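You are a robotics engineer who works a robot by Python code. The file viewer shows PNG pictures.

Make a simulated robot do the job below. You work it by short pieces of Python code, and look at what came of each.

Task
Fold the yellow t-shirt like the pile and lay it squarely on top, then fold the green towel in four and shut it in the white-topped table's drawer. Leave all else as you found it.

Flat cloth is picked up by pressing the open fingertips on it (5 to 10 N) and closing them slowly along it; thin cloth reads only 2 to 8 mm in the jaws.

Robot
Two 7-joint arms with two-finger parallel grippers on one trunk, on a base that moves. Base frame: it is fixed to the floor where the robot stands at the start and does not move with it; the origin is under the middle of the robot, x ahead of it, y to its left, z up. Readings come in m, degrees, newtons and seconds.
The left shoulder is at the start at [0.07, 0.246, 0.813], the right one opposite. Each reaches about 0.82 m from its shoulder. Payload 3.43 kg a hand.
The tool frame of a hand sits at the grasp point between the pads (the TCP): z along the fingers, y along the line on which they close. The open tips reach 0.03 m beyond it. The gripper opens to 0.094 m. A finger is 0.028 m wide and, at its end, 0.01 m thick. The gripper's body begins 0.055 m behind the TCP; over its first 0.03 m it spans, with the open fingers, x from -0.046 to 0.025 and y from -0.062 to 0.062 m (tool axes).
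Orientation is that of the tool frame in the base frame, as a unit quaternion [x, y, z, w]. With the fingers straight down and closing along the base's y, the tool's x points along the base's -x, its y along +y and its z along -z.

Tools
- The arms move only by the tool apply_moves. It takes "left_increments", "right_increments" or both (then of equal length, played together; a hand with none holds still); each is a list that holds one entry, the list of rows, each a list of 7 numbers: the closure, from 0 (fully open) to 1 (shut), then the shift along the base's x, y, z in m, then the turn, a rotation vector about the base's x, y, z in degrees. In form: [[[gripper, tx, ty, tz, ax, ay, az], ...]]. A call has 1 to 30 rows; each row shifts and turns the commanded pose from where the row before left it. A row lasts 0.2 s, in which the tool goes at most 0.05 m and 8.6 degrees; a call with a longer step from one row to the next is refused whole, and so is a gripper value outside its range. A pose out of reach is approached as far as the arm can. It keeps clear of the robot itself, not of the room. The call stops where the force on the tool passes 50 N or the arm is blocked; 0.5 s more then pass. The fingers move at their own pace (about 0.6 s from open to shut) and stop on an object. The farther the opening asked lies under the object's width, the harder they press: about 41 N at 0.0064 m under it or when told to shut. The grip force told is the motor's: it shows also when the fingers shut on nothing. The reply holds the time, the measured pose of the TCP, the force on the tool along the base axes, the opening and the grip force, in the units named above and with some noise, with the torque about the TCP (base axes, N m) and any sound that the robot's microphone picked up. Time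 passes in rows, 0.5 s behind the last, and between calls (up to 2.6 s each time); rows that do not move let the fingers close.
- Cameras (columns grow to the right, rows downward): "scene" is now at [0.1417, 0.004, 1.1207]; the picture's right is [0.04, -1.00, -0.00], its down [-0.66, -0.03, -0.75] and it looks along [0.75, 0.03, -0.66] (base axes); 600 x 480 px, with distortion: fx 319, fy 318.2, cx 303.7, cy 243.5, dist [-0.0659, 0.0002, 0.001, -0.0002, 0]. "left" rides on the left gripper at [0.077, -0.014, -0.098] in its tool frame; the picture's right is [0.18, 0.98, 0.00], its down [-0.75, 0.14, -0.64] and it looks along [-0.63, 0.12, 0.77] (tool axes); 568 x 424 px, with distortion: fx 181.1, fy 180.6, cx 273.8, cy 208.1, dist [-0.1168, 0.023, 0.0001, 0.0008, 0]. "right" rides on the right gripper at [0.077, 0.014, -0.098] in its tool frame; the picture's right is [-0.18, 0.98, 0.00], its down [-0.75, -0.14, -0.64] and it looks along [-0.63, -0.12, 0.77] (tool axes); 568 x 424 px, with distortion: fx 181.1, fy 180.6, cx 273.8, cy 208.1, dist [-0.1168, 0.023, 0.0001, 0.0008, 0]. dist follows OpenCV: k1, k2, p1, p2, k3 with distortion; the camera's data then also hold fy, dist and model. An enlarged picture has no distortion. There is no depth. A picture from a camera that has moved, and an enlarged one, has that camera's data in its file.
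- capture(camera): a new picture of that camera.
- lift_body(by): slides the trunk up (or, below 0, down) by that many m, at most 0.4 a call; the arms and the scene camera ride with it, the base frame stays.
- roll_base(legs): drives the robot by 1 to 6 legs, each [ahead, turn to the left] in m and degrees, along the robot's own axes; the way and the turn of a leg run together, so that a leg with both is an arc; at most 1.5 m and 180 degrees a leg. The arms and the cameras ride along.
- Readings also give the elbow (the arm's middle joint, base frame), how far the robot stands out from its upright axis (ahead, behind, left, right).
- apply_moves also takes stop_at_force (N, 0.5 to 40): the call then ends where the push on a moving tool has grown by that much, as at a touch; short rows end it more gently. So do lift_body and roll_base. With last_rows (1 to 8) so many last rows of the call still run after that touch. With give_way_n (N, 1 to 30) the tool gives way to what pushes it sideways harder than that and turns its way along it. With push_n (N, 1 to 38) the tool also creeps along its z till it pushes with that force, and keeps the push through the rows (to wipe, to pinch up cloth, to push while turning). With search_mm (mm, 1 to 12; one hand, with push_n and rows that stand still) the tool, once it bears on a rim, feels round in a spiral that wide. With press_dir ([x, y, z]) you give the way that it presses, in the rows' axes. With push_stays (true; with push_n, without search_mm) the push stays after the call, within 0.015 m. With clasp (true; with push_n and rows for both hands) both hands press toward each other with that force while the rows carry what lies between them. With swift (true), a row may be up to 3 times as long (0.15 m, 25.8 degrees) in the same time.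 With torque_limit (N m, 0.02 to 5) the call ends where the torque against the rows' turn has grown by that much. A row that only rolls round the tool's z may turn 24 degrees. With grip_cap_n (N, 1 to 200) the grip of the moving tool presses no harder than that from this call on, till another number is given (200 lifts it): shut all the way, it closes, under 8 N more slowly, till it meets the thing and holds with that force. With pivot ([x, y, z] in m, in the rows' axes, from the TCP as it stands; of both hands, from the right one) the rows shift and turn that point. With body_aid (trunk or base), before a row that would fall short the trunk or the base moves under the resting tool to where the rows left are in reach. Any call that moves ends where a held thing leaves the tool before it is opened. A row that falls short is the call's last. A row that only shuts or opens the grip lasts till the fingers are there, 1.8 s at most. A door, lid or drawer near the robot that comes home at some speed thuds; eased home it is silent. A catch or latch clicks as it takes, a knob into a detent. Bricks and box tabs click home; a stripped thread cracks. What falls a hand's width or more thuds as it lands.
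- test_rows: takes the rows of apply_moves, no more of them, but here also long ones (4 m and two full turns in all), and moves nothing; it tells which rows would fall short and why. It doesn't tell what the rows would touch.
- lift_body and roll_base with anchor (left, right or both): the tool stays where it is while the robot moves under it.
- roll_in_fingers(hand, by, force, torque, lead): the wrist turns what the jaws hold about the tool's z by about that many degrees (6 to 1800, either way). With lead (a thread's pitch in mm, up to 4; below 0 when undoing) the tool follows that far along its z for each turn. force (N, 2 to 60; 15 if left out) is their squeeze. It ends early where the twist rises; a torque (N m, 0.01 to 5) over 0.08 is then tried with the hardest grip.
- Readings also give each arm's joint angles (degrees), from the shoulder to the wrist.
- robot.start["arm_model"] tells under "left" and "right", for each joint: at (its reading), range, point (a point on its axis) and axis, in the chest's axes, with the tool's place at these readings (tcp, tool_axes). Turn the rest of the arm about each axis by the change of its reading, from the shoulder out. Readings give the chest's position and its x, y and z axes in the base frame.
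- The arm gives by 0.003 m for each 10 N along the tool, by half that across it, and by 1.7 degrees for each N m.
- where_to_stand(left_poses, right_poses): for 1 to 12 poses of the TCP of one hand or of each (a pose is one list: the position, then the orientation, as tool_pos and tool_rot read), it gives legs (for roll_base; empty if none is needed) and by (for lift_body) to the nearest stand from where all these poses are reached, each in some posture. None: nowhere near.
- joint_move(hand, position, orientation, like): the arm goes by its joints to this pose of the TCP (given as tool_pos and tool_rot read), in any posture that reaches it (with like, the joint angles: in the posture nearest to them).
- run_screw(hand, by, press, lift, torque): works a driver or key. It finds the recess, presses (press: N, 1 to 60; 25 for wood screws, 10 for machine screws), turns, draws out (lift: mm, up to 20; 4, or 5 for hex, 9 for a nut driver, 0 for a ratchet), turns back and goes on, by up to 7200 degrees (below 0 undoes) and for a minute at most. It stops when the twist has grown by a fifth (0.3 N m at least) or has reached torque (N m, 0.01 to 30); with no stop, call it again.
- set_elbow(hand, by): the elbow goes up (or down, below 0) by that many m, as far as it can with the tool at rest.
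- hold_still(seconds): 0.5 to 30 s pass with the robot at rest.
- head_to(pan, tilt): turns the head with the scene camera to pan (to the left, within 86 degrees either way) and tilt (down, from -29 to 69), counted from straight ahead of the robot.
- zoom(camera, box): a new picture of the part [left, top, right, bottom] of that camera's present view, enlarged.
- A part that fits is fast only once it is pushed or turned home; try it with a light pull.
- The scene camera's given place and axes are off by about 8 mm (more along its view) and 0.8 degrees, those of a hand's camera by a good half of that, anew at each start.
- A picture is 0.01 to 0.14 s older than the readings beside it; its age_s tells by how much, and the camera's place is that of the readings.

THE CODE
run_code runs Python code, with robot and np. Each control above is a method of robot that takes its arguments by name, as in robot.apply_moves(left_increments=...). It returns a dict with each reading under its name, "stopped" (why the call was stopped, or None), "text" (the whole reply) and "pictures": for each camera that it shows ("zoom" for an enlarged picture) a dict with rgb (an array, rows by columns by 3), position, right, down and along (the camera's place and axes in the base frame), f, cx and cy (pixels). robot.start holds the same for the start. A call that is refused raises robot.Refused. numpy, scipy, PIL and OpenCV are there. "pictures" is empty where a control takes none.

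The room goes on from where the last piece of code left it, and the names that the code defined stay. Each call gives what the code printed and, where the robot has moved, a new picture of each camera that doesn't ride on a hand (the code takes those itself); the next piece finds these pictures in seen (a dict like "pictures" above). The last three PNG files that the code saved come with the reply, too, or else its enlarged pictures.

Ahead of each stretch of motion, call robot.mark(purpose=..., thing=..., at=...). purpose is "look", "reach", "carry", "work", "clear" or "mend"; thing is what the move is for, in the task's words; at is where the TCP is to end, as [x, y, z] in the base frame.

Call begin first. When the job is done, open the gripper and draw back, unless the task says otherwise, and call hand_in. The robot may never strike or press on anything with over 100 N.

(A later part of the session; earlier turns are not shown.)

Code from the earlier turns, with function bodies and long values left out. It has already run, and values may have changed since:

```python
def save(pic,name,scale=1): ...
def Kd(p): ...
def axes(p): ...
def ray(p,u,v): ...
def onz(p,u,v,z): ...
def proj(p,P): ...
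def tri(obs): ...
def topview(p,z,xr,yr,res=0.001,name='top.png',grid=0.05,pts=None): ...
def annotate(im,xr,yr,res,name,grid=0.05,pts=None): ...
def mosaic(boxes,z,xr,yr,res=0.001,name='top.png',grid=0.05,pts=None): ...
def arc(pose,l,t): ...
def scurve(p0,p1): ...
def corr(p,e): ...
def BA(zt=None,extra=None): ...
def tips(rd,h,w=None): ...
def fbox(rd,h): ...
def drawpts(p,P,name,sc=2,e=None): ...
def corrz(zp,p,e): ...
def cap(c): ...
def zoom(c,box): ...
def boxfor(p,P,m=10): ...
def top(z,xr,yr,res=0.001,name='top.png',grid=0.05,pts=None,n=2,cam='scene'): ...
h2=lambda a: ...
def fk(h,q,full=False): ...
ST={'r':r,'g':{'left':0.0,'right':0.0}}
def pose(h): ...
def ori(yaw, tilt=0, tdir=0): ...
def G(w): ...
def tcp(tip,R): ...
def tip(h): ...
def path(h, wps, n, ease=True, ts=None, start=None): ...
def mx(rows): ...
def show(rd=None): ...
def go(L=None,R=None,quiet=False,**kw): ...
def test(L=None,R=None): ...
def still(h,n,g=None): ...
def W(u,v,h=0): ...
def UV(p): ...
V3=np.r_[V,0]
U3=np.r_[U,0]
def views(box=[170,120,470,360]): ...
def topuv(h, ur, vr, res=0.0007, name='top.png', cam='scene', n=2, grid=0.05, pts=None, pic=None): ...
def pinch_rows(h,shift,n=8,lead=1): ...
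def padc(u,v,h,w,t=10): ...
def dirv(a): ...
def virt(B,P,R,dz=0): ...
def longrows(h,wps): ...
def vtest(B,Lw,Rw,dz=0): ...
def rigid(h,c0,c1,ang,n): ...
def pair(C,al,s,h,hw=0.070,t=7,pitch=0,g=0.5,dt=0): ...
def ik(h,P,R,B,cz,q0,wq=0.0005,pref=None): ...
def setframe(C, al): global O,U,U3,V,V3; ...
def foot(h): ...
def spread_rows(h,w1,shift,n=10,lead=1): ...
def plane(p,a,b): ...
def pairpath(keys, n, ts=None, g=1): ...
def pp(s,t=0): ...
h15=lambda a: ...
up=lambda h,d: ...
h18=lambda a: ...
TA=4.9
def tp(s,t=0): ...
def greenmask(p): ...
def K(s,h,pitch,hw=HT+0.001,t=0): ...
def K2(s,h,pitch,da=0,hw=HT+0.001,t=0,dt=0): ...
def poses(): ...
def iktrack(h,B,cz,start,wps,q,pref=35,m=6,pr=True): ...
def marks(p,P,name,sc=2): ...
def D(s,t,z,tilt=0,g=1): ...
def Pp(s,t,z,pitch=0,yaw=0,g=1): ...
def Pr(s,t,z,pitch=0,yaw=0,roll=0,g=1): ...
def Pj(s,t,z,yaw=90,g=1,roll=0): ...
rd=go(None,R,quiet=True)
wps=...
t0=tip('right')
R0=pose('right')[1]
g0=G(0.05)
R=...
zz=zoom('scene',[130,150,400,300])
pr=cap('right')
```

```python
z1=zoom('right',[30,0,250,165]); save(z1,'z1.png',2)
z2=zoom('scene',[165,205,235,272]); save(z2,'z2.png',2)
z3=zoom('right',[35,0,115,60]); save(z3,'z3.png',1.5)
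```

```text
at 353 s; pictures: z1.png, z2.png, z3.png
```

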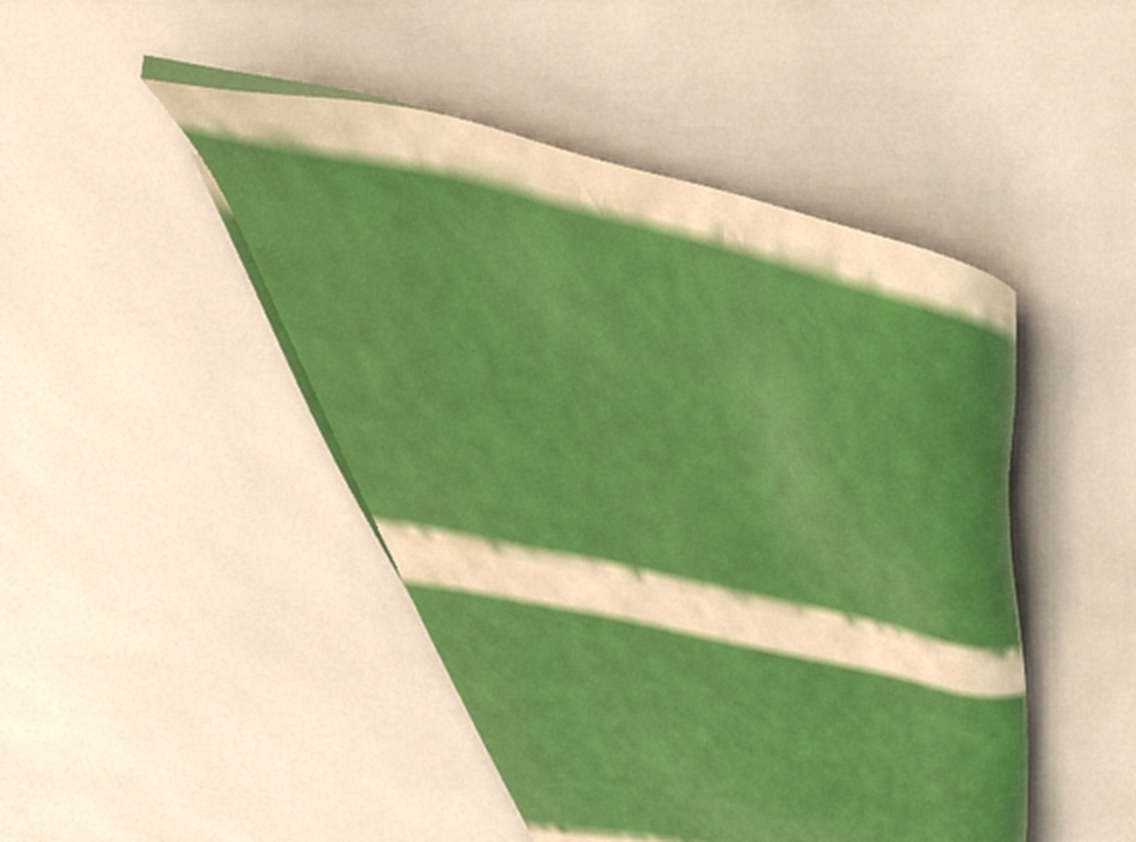

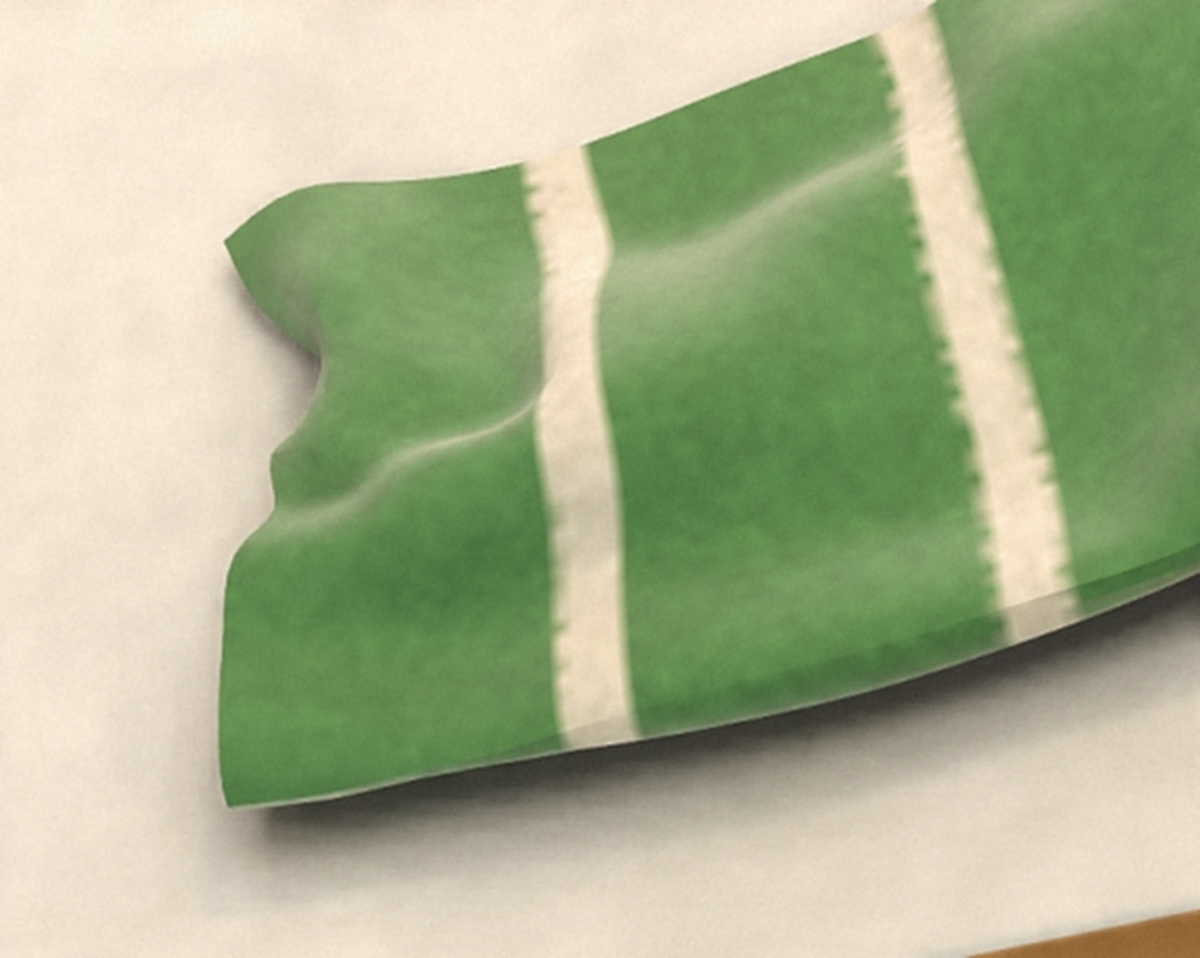

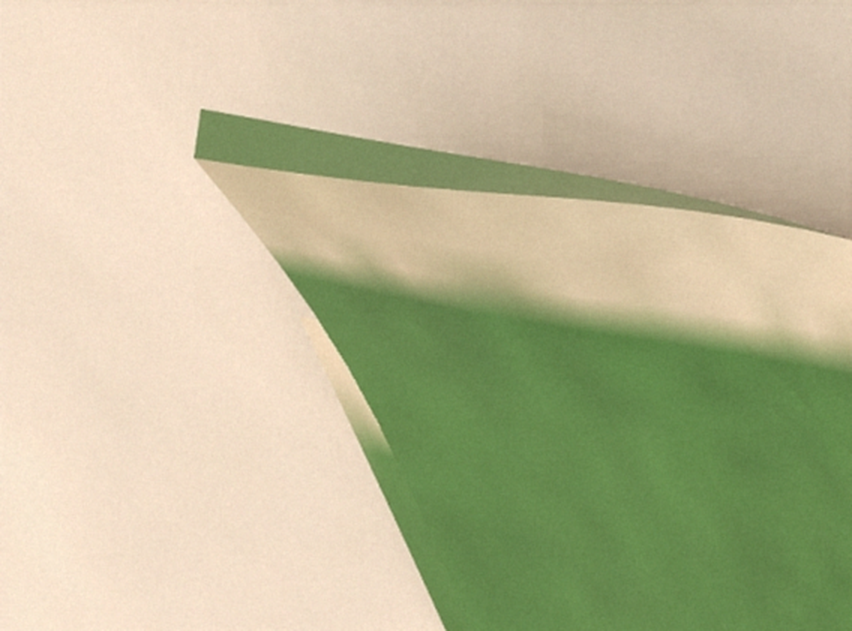

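```python
pl=cap('left'); marks(pl,[np.r_[tp(0.05,0.207),0.75],np.r_[tp(0.17,0.207),0.75]],'l.png')
for pit in (0,5):
    Pl=np.r_[tp(0.125,0.18),0.752]
    print(robot.where_to_stand(left_poses=[[*map(float,tcp(Pl,ori(TA-90,pit,TA))),*map(float,ori(TA-90,pit,TA).as_quat())]])['text'])
```

```text
legs: [[0.0, -26.6], [0.1677, 0.0], [0.0, 26.6]]
by: 0.0
legs: [[0.0, -26.6], [0.1677, 0.0], [0.0, 26.6]]
by: 0.0
at 353 s; pictures: scene, l.png
```

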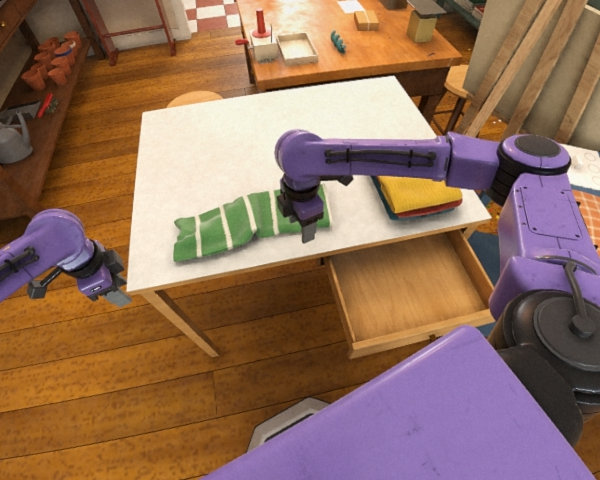

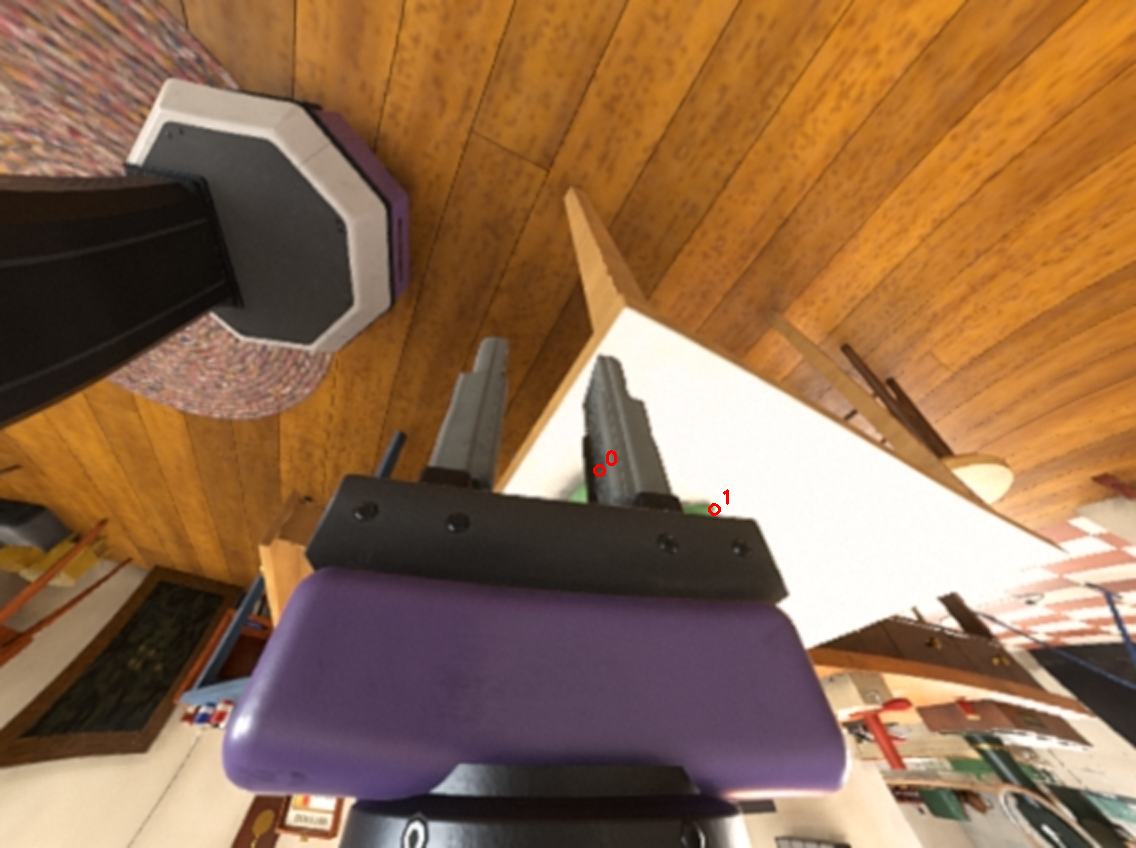

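```python
robot.mark(purpose='mend',thing='green towel',at=[0.726,0.482,0.83])
ST['r']=robot.roll_base(legs=[[0.05,-15]])
ST['r']=robot.head_to(pan=-14,tilt=60); show()
pl=cap('left'); save(pl,'l.png',2)
z1=zoom('left',[200,100,440,280]); save(z1,'z1.png',2)
```

```text
t 356.3 stopped: None
left tip [0.7251 0.4811 0.7995] F [0.1, 0.3, 0.1] w 0.0365 gf 0.0 q [88.5, 40.7, 74.9, 91.1, -66.8, -87.3, -12.1] elb [0.463, 0.689, 1.119]
right tip [0.7112 0.0783 0.8242] F [0.0, 0.1, 0.1] w 0.0499 gf 0.0 q [76.9, 54.5, 92.0, 106.8, -70.7, -99.1, -6.1] elb [0.488, -0.19, 1.0899]
base [0.1912, 0.252, 5.0] chest z 1.1356
>> stops so far: 1
at 356 s; pictures: scene, l.png, z1.png
```

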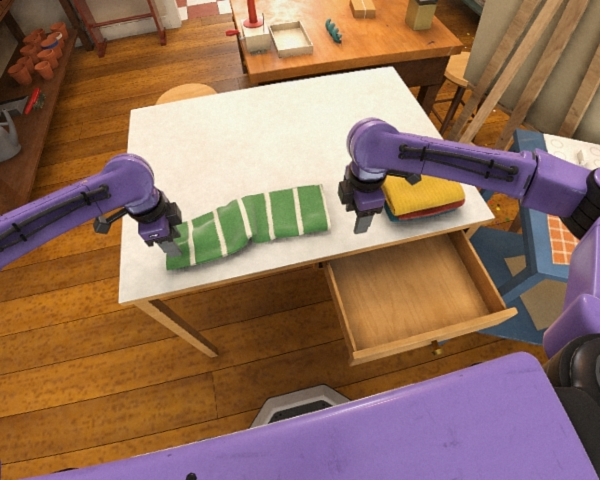

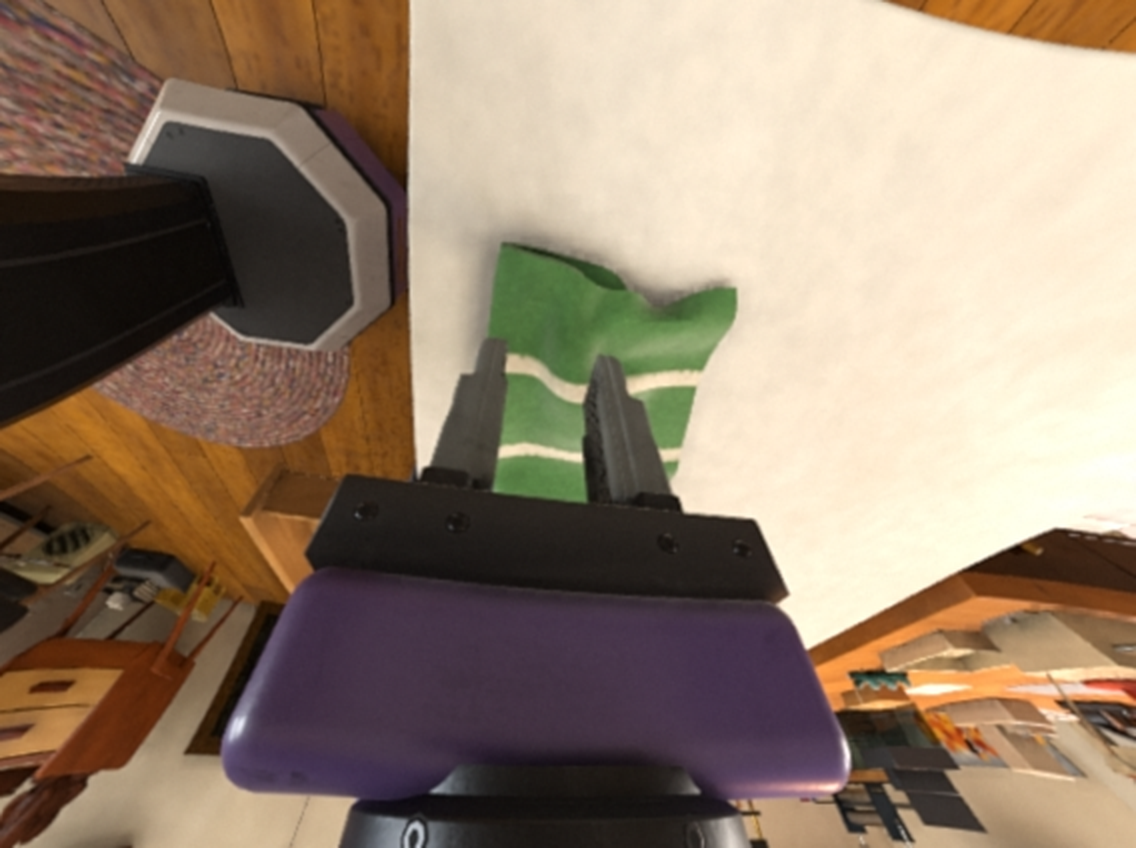

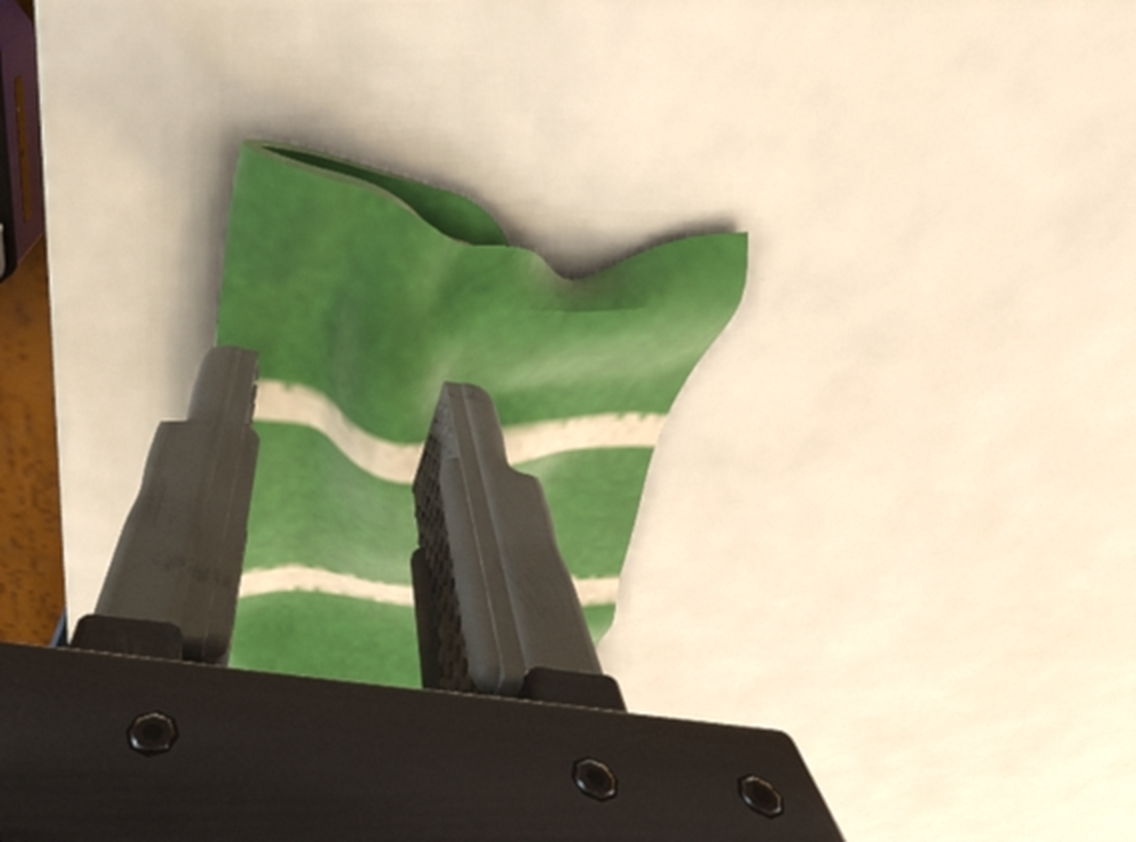

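```python
topuv(0.008,(-0.02,0.30),(-0.30,0.28),0.0005,'top.png',n=2)
pr=cap('right'); save(pr,'r.png',2)
topuv(0.008,(0.02,0.26),(-0.28,-0.04),0.0003,'top2.png',cam='right',pic=pr,grid=0.02)
```

```text
at 356 s; pictures: top.png, r.png, top2.png
```

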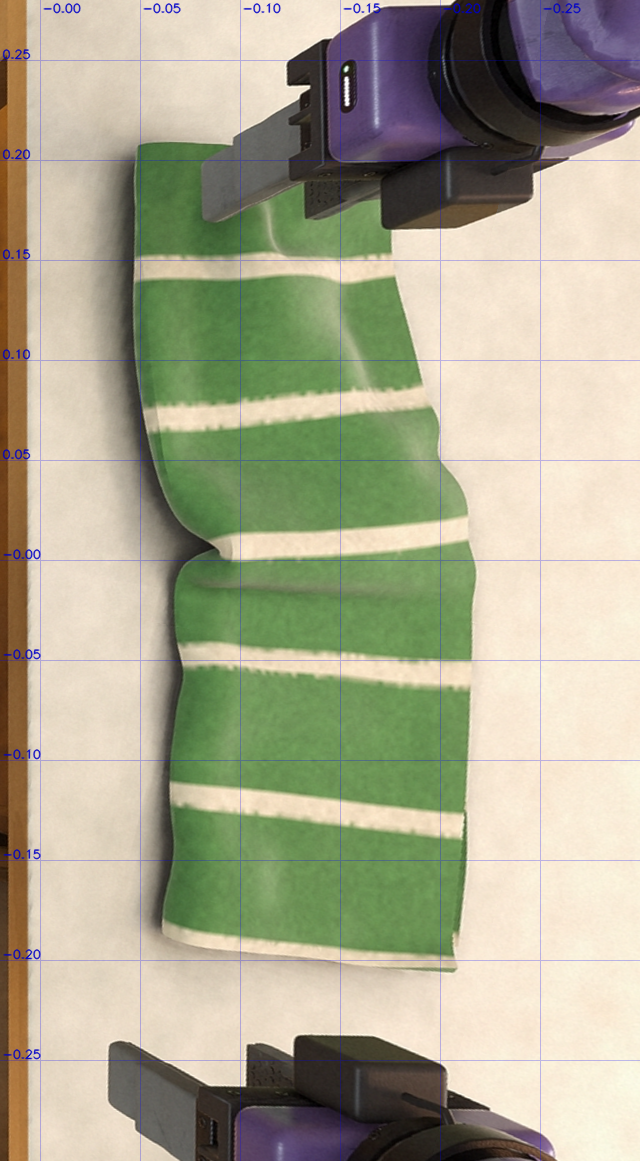

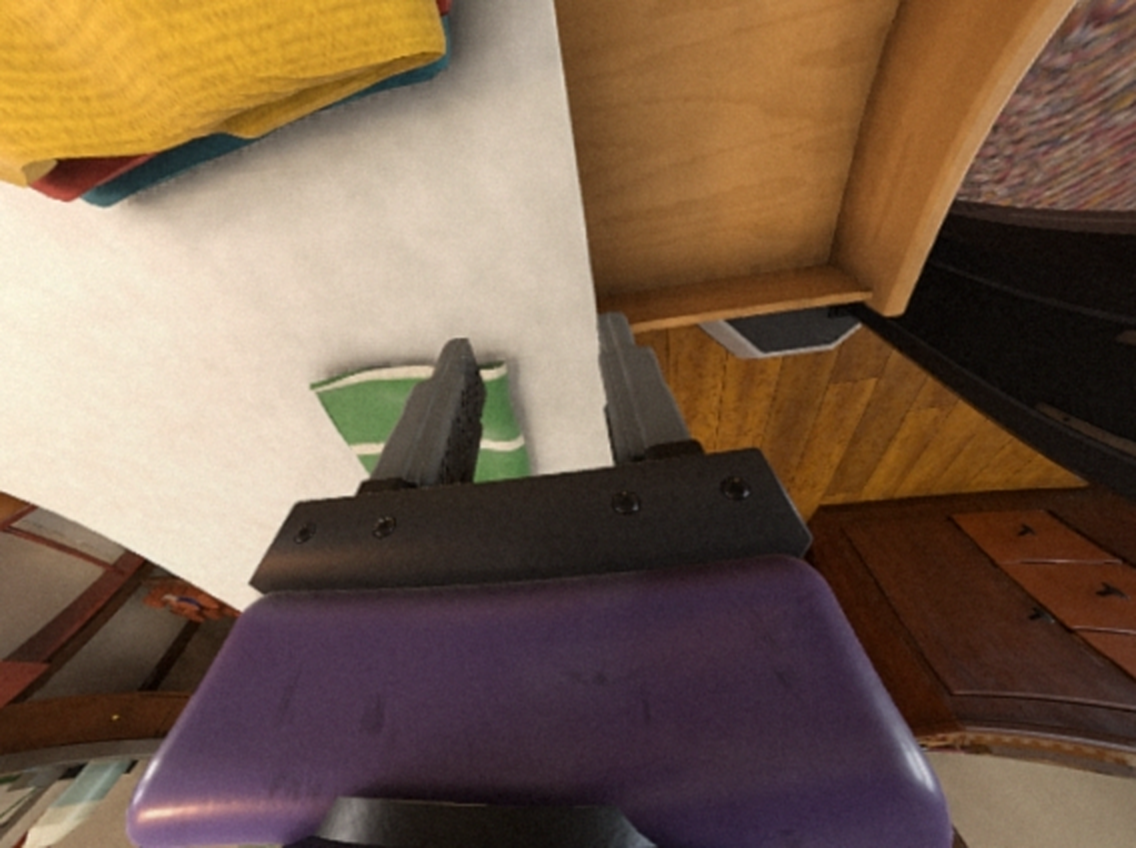

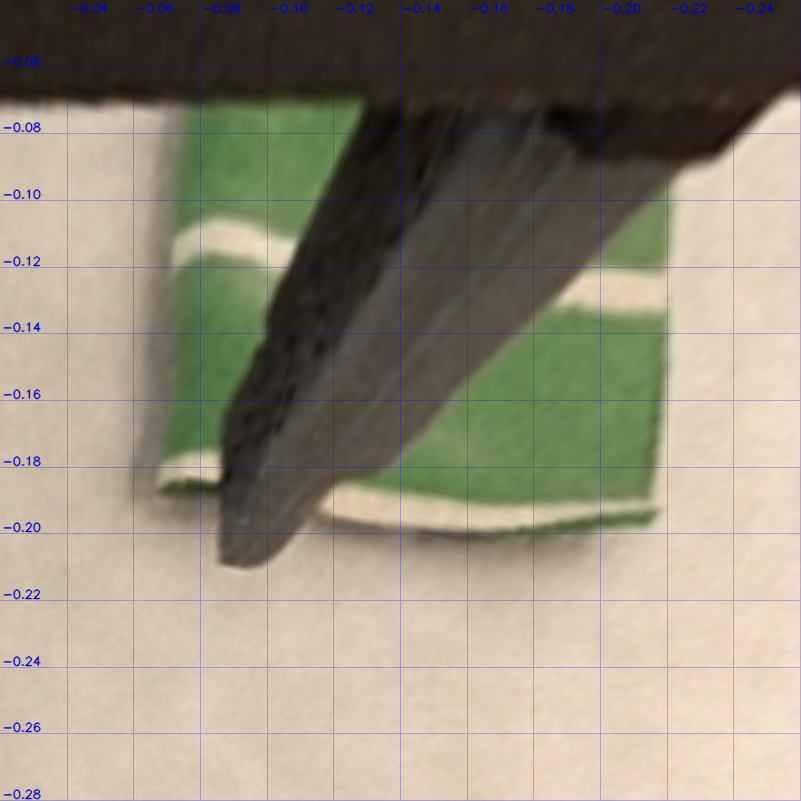

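```python
YW=-5.5
wps=[Pj(0.085,-0.185,0.805,42,G(0.05)),Pj(0.135,-0.152,0.772,YW+3,G(0.05)),Pj(0.138,-0.151,0.7515,YW,G(0.05))]
R=path('right',wps,16,ts=[6,12,15]); test(None,R)
robot.mark(purpose='reach',thing='green towel',at=[float(x) for x in tcp(*wps[-1][:2])])
rd=go(None,R,quiet=True); print(rd['right_wrist_force'],UV(tip('right')),tip('right'))
pr=cap('right'); save(pr,'r0.png',2)
if abs(rd['right_wrist_force'][2])<12:
    robot.mark(purpose='work',thing='green towel',at=[float(x) for x in pose('right')[0]+V3*0.02])
    go(None,still('right',4)+pinch_rows('right',dirv(TA+YW+90)*0.0205,n=9,lead=0),push_n=7)
pr=cap('right'); save(pr,'r.png',2)
zz=zoom('scene',[230,140,380,260]); save(zz,'s.png',2)
```

```text
R (np.float64(0.0154), np.float64(8.84))
every row is in reach
Traceback (most recent call last):
  File "code138", line 5, in <module>
    rd=go(None,R,quiet=True); print(rd['right_wrist_force'],UV(tip('right')),tip('right'))
  File "code12", line 46, in go
    rd=robot.apply_moves(**a,**kw); ST['r']=rd
Refused: row 4 steps farther than a row can; nothing moved
at 356 s; pictures: scene
```

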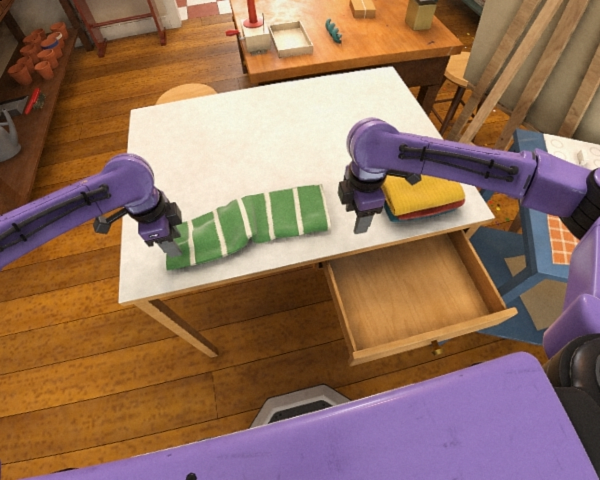

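```python
R=path('right',wps,17,ts=[6.2,12,15]); test(None,R)
robot.mark(purpose='reach',thing='green towel',at=[float(x) for x in tcp(*wps[-1][:2])])
rd=go(None,R,quiet=True); print(rd['right_wrist_force'],UV(tip('right')),tip('right'))
pr=cap('right'); save(pr,'r0.png',2)
if abs(rd['right_wrist_force'][2])<12:
    robot.mark(purpose='work',thing='green towel',at=[float(x) for x in pose('right')[0]+V3*0.02])
    go(None,still('right',4)+pinch_rows('right',dirv(TA+YW+90)*0.0205,n=9,lead=0),push_n=7)
pr=cap('right'); save(pr,'r.png',2)
zz=zoom('scene',[230,140,380,260]); save(zz,'s.png',2)
```

```text
R (np.float64(0.0147), np.float64(7.99))
every row is in reach
[0.9, 0.5, 1.4] [ 0.1378 -0.1512] [0.8122 0.1661 0.7519]
t 363.3 stopped: None
left tip [0.7245 0.481  0.7999] F [0.0, 0.3, 0.4] w 0.0365 gf 0.0 q [88.5, 40.7, 74.9, 91.1, -66.8, -87.3, -12.2] elb [0.463, 0.689, 1.119]
right tip [0.8113 0.1862 0.7501] F [1.1, -2.9, 7.6] w 0.0076 gf 16.9 q [78.4, 19.8, 81.4, 62.2, -69.1, -87.7, 74.9] elb [0.563, -0.035, 1.072]
base [0.1912, 0.252, 5.0] chest z 1.1356
>> right joints allow a turn about the tool's z of: [100.0, -240.0]
>> stops so far: 1
at 363 s; pictures: scene, r0.png, r.png, s.png
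```

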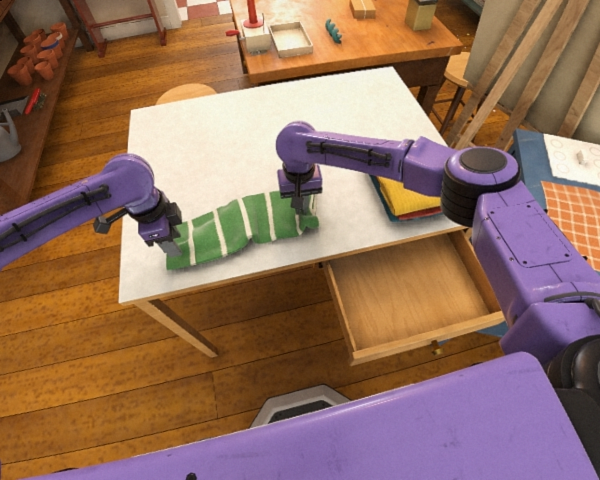

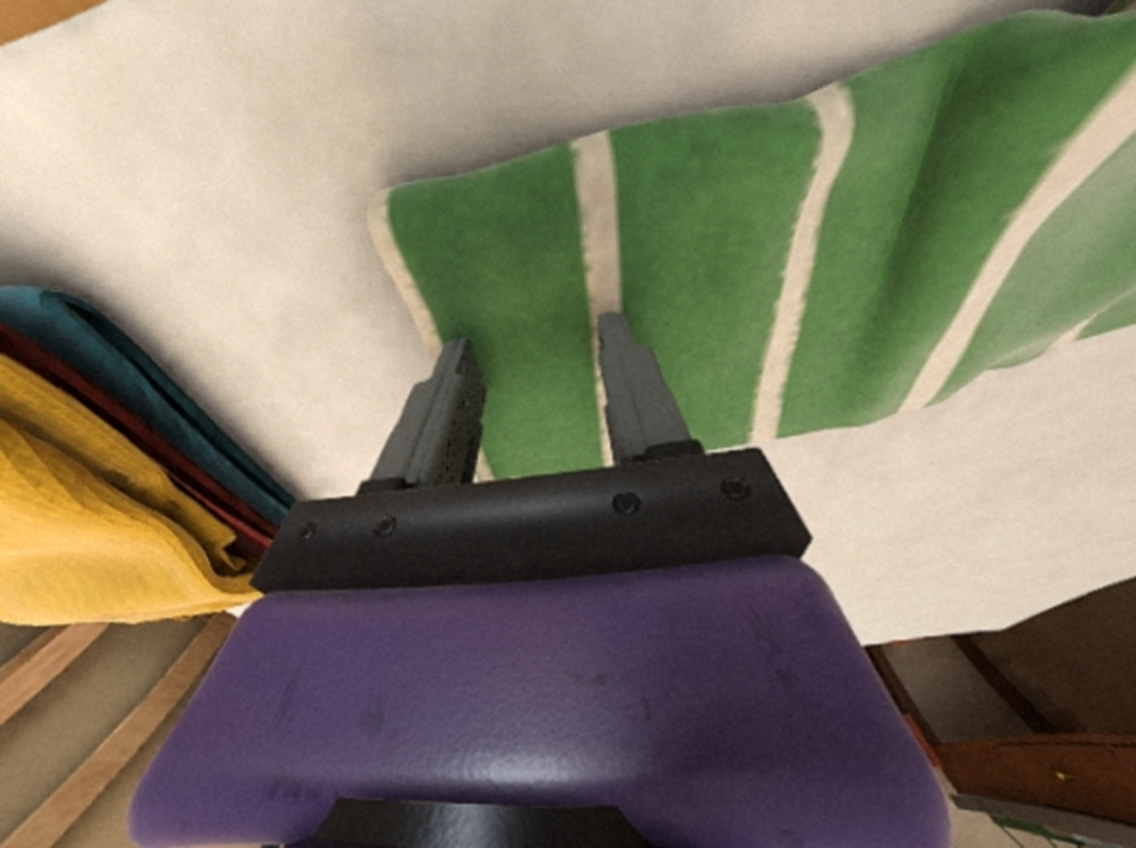

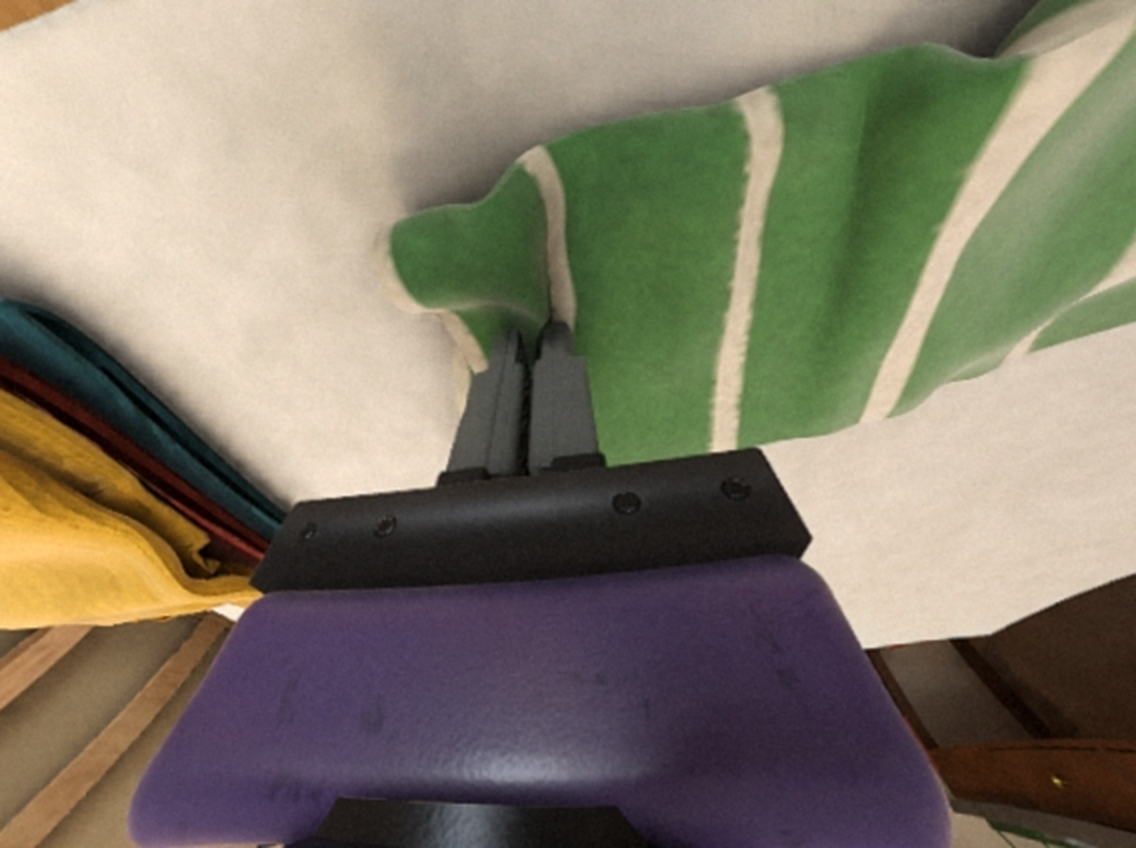

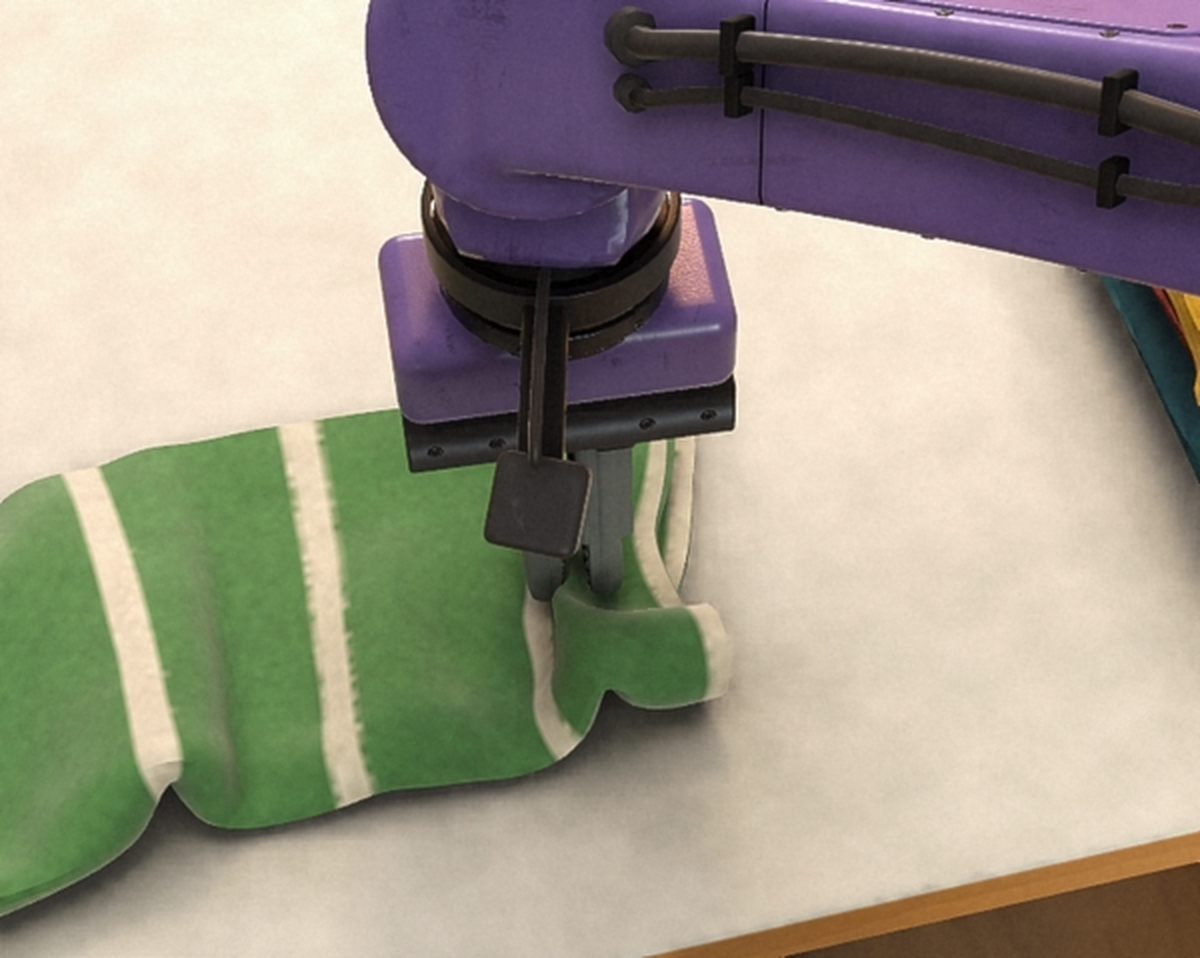

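```python
def Pt(s,t,z,yaw=0,tilt=0,g=1): return (np.r_[tp(s,t),z],ori(TA+yaw,tilt,TA+yaw+90),g)
wps=[Pt(0.135,-0.118,0.84,-5,10),Pt(0.122,-0.05,0.99,-12,18),Pt(0.105,-0.02,1.135,-25,20)]
R=path('right',wps,19); test(None,R)
robot.mark(purpose='work',thing='green towel',at=[float(x) for x in tcp(*wps[-1][:2])])
go(None,R)
pr=cap('right'); save(pr,'r.png',2)
zz=zoom('scene',[170,60,370,280]); save(zz,'s.png',2)
pl=cap('left'); save(pl,'l.png',2)
```

```text
R (np.float64(0.0249), np.float64(2.84))
every row is in reach
t 368.2 stopped: None
left tip [0.7252 0.4812 0.7994] F [0.0, 0.3, 0.1] w 0.0365 gf 0.2 q [88.5, 40.7, 74.9, 91.1, -66.8, -87.3, -12.1] elb [0.463, 0.689, 1.119]
right tip [0.7684 0.295  1.1323] F [-0.2, 0.9, -1.1] w 0.0059 gf 11.1 q [113.5, 22.1, 92.3, 76.1, -37.2, -102.4, 114.1] elb [0.544, -0.048, 1.245]
base [0.1912, 0.252, 5.0] chest z 1.1355
>> right joints allow a turn about the tool's z of: [110.0, -310.0]
>> stops so far: 1
at 370 s; pictures: scene, r.png, s.png, l.png
```

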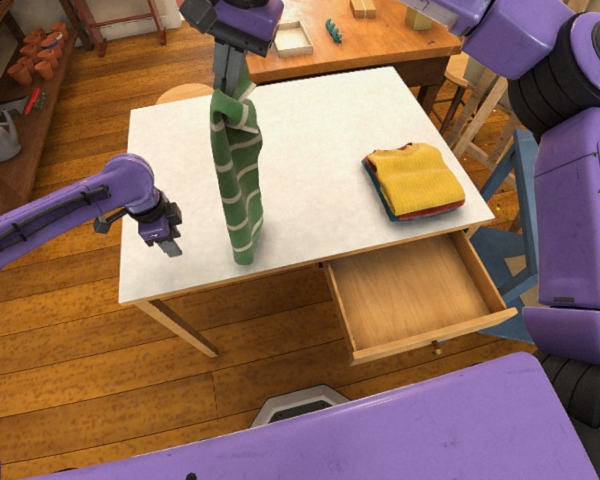

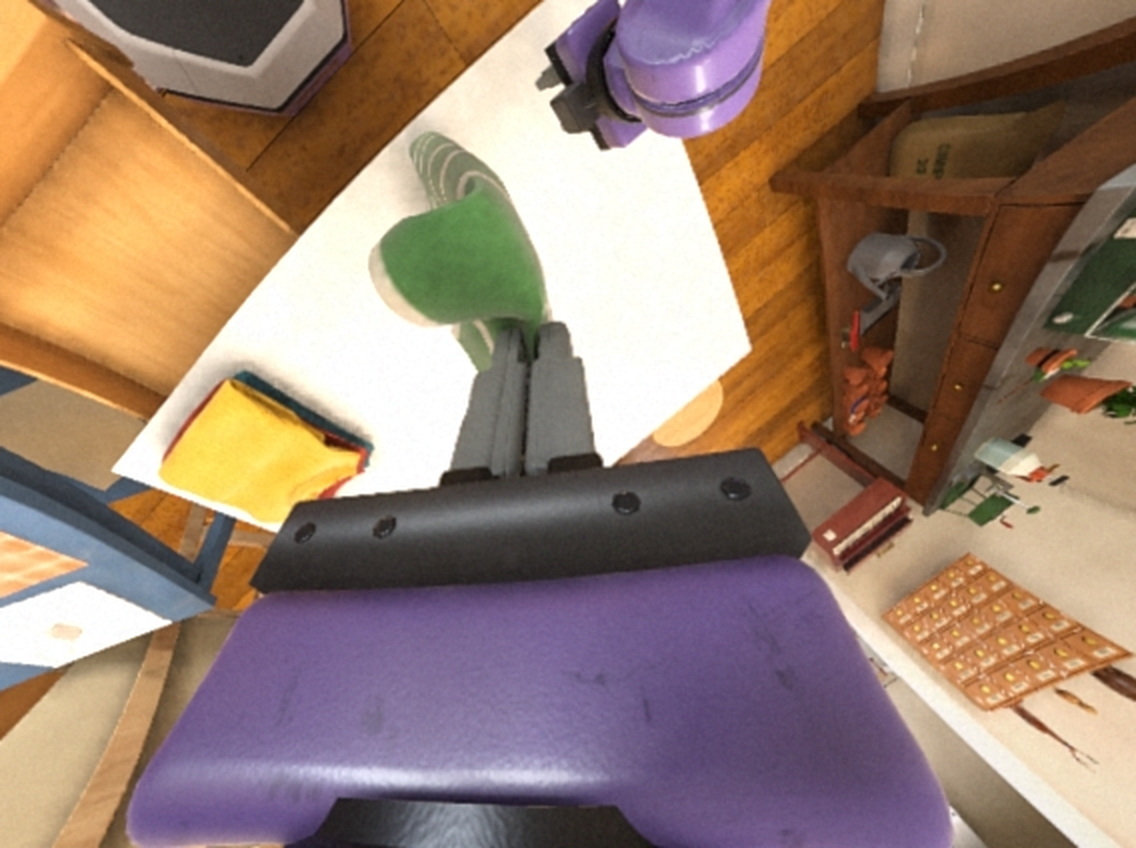

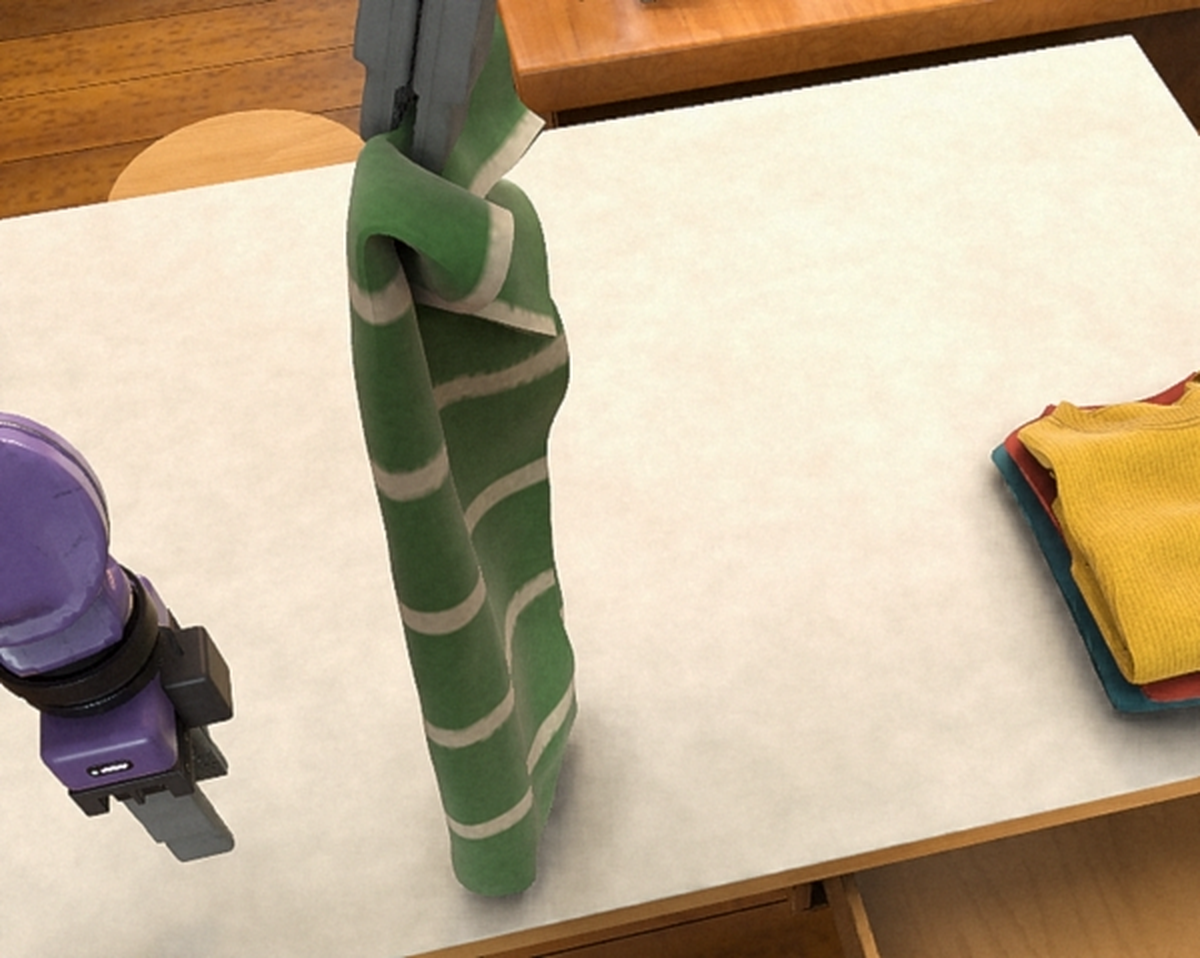

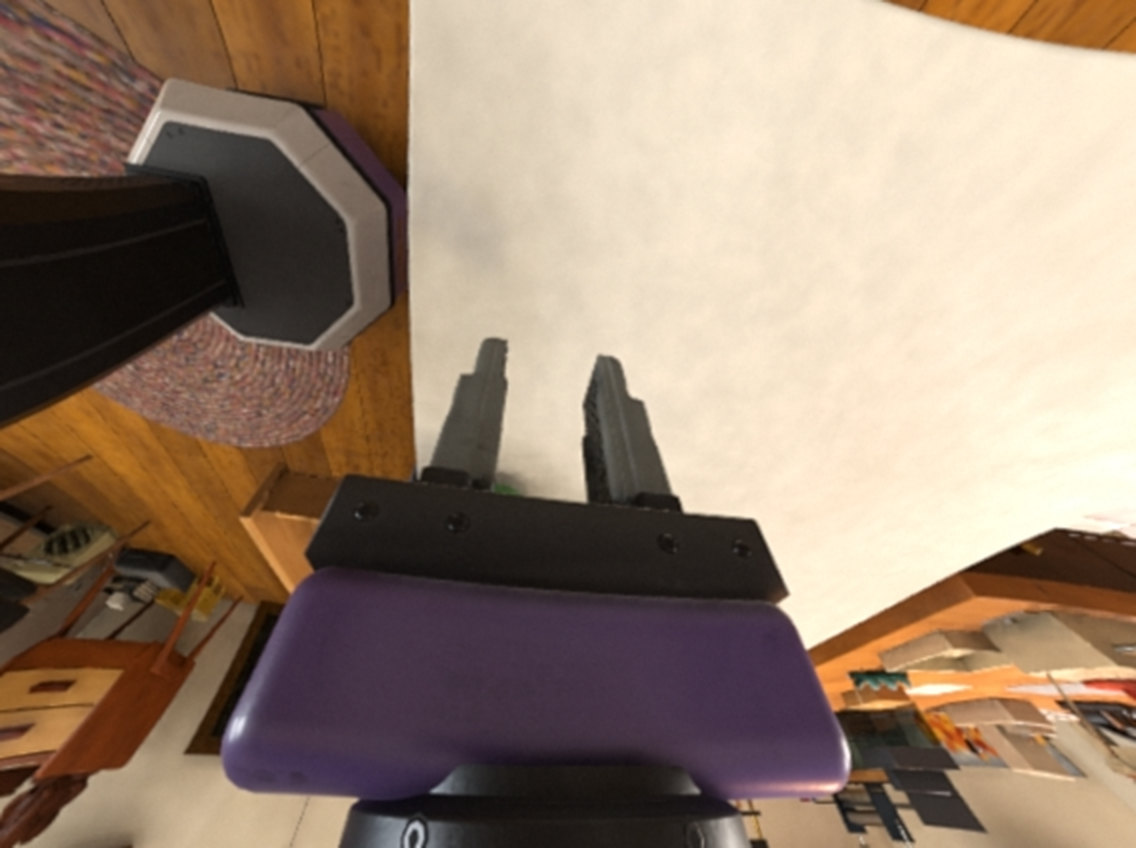

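```python
z1=zoom('scene',[200,60,290,150]); save(z1,'z1.png',1.8)
z2=zoom('scene',[215,190,295,275]); save(z2,'z2.png',1.8)
z3=zoom('right',[170,50,310,200]); save(z3,'z3.png',2)
```

```text
at 370 s; pictures: z1.png, z2.png, z3.png
```

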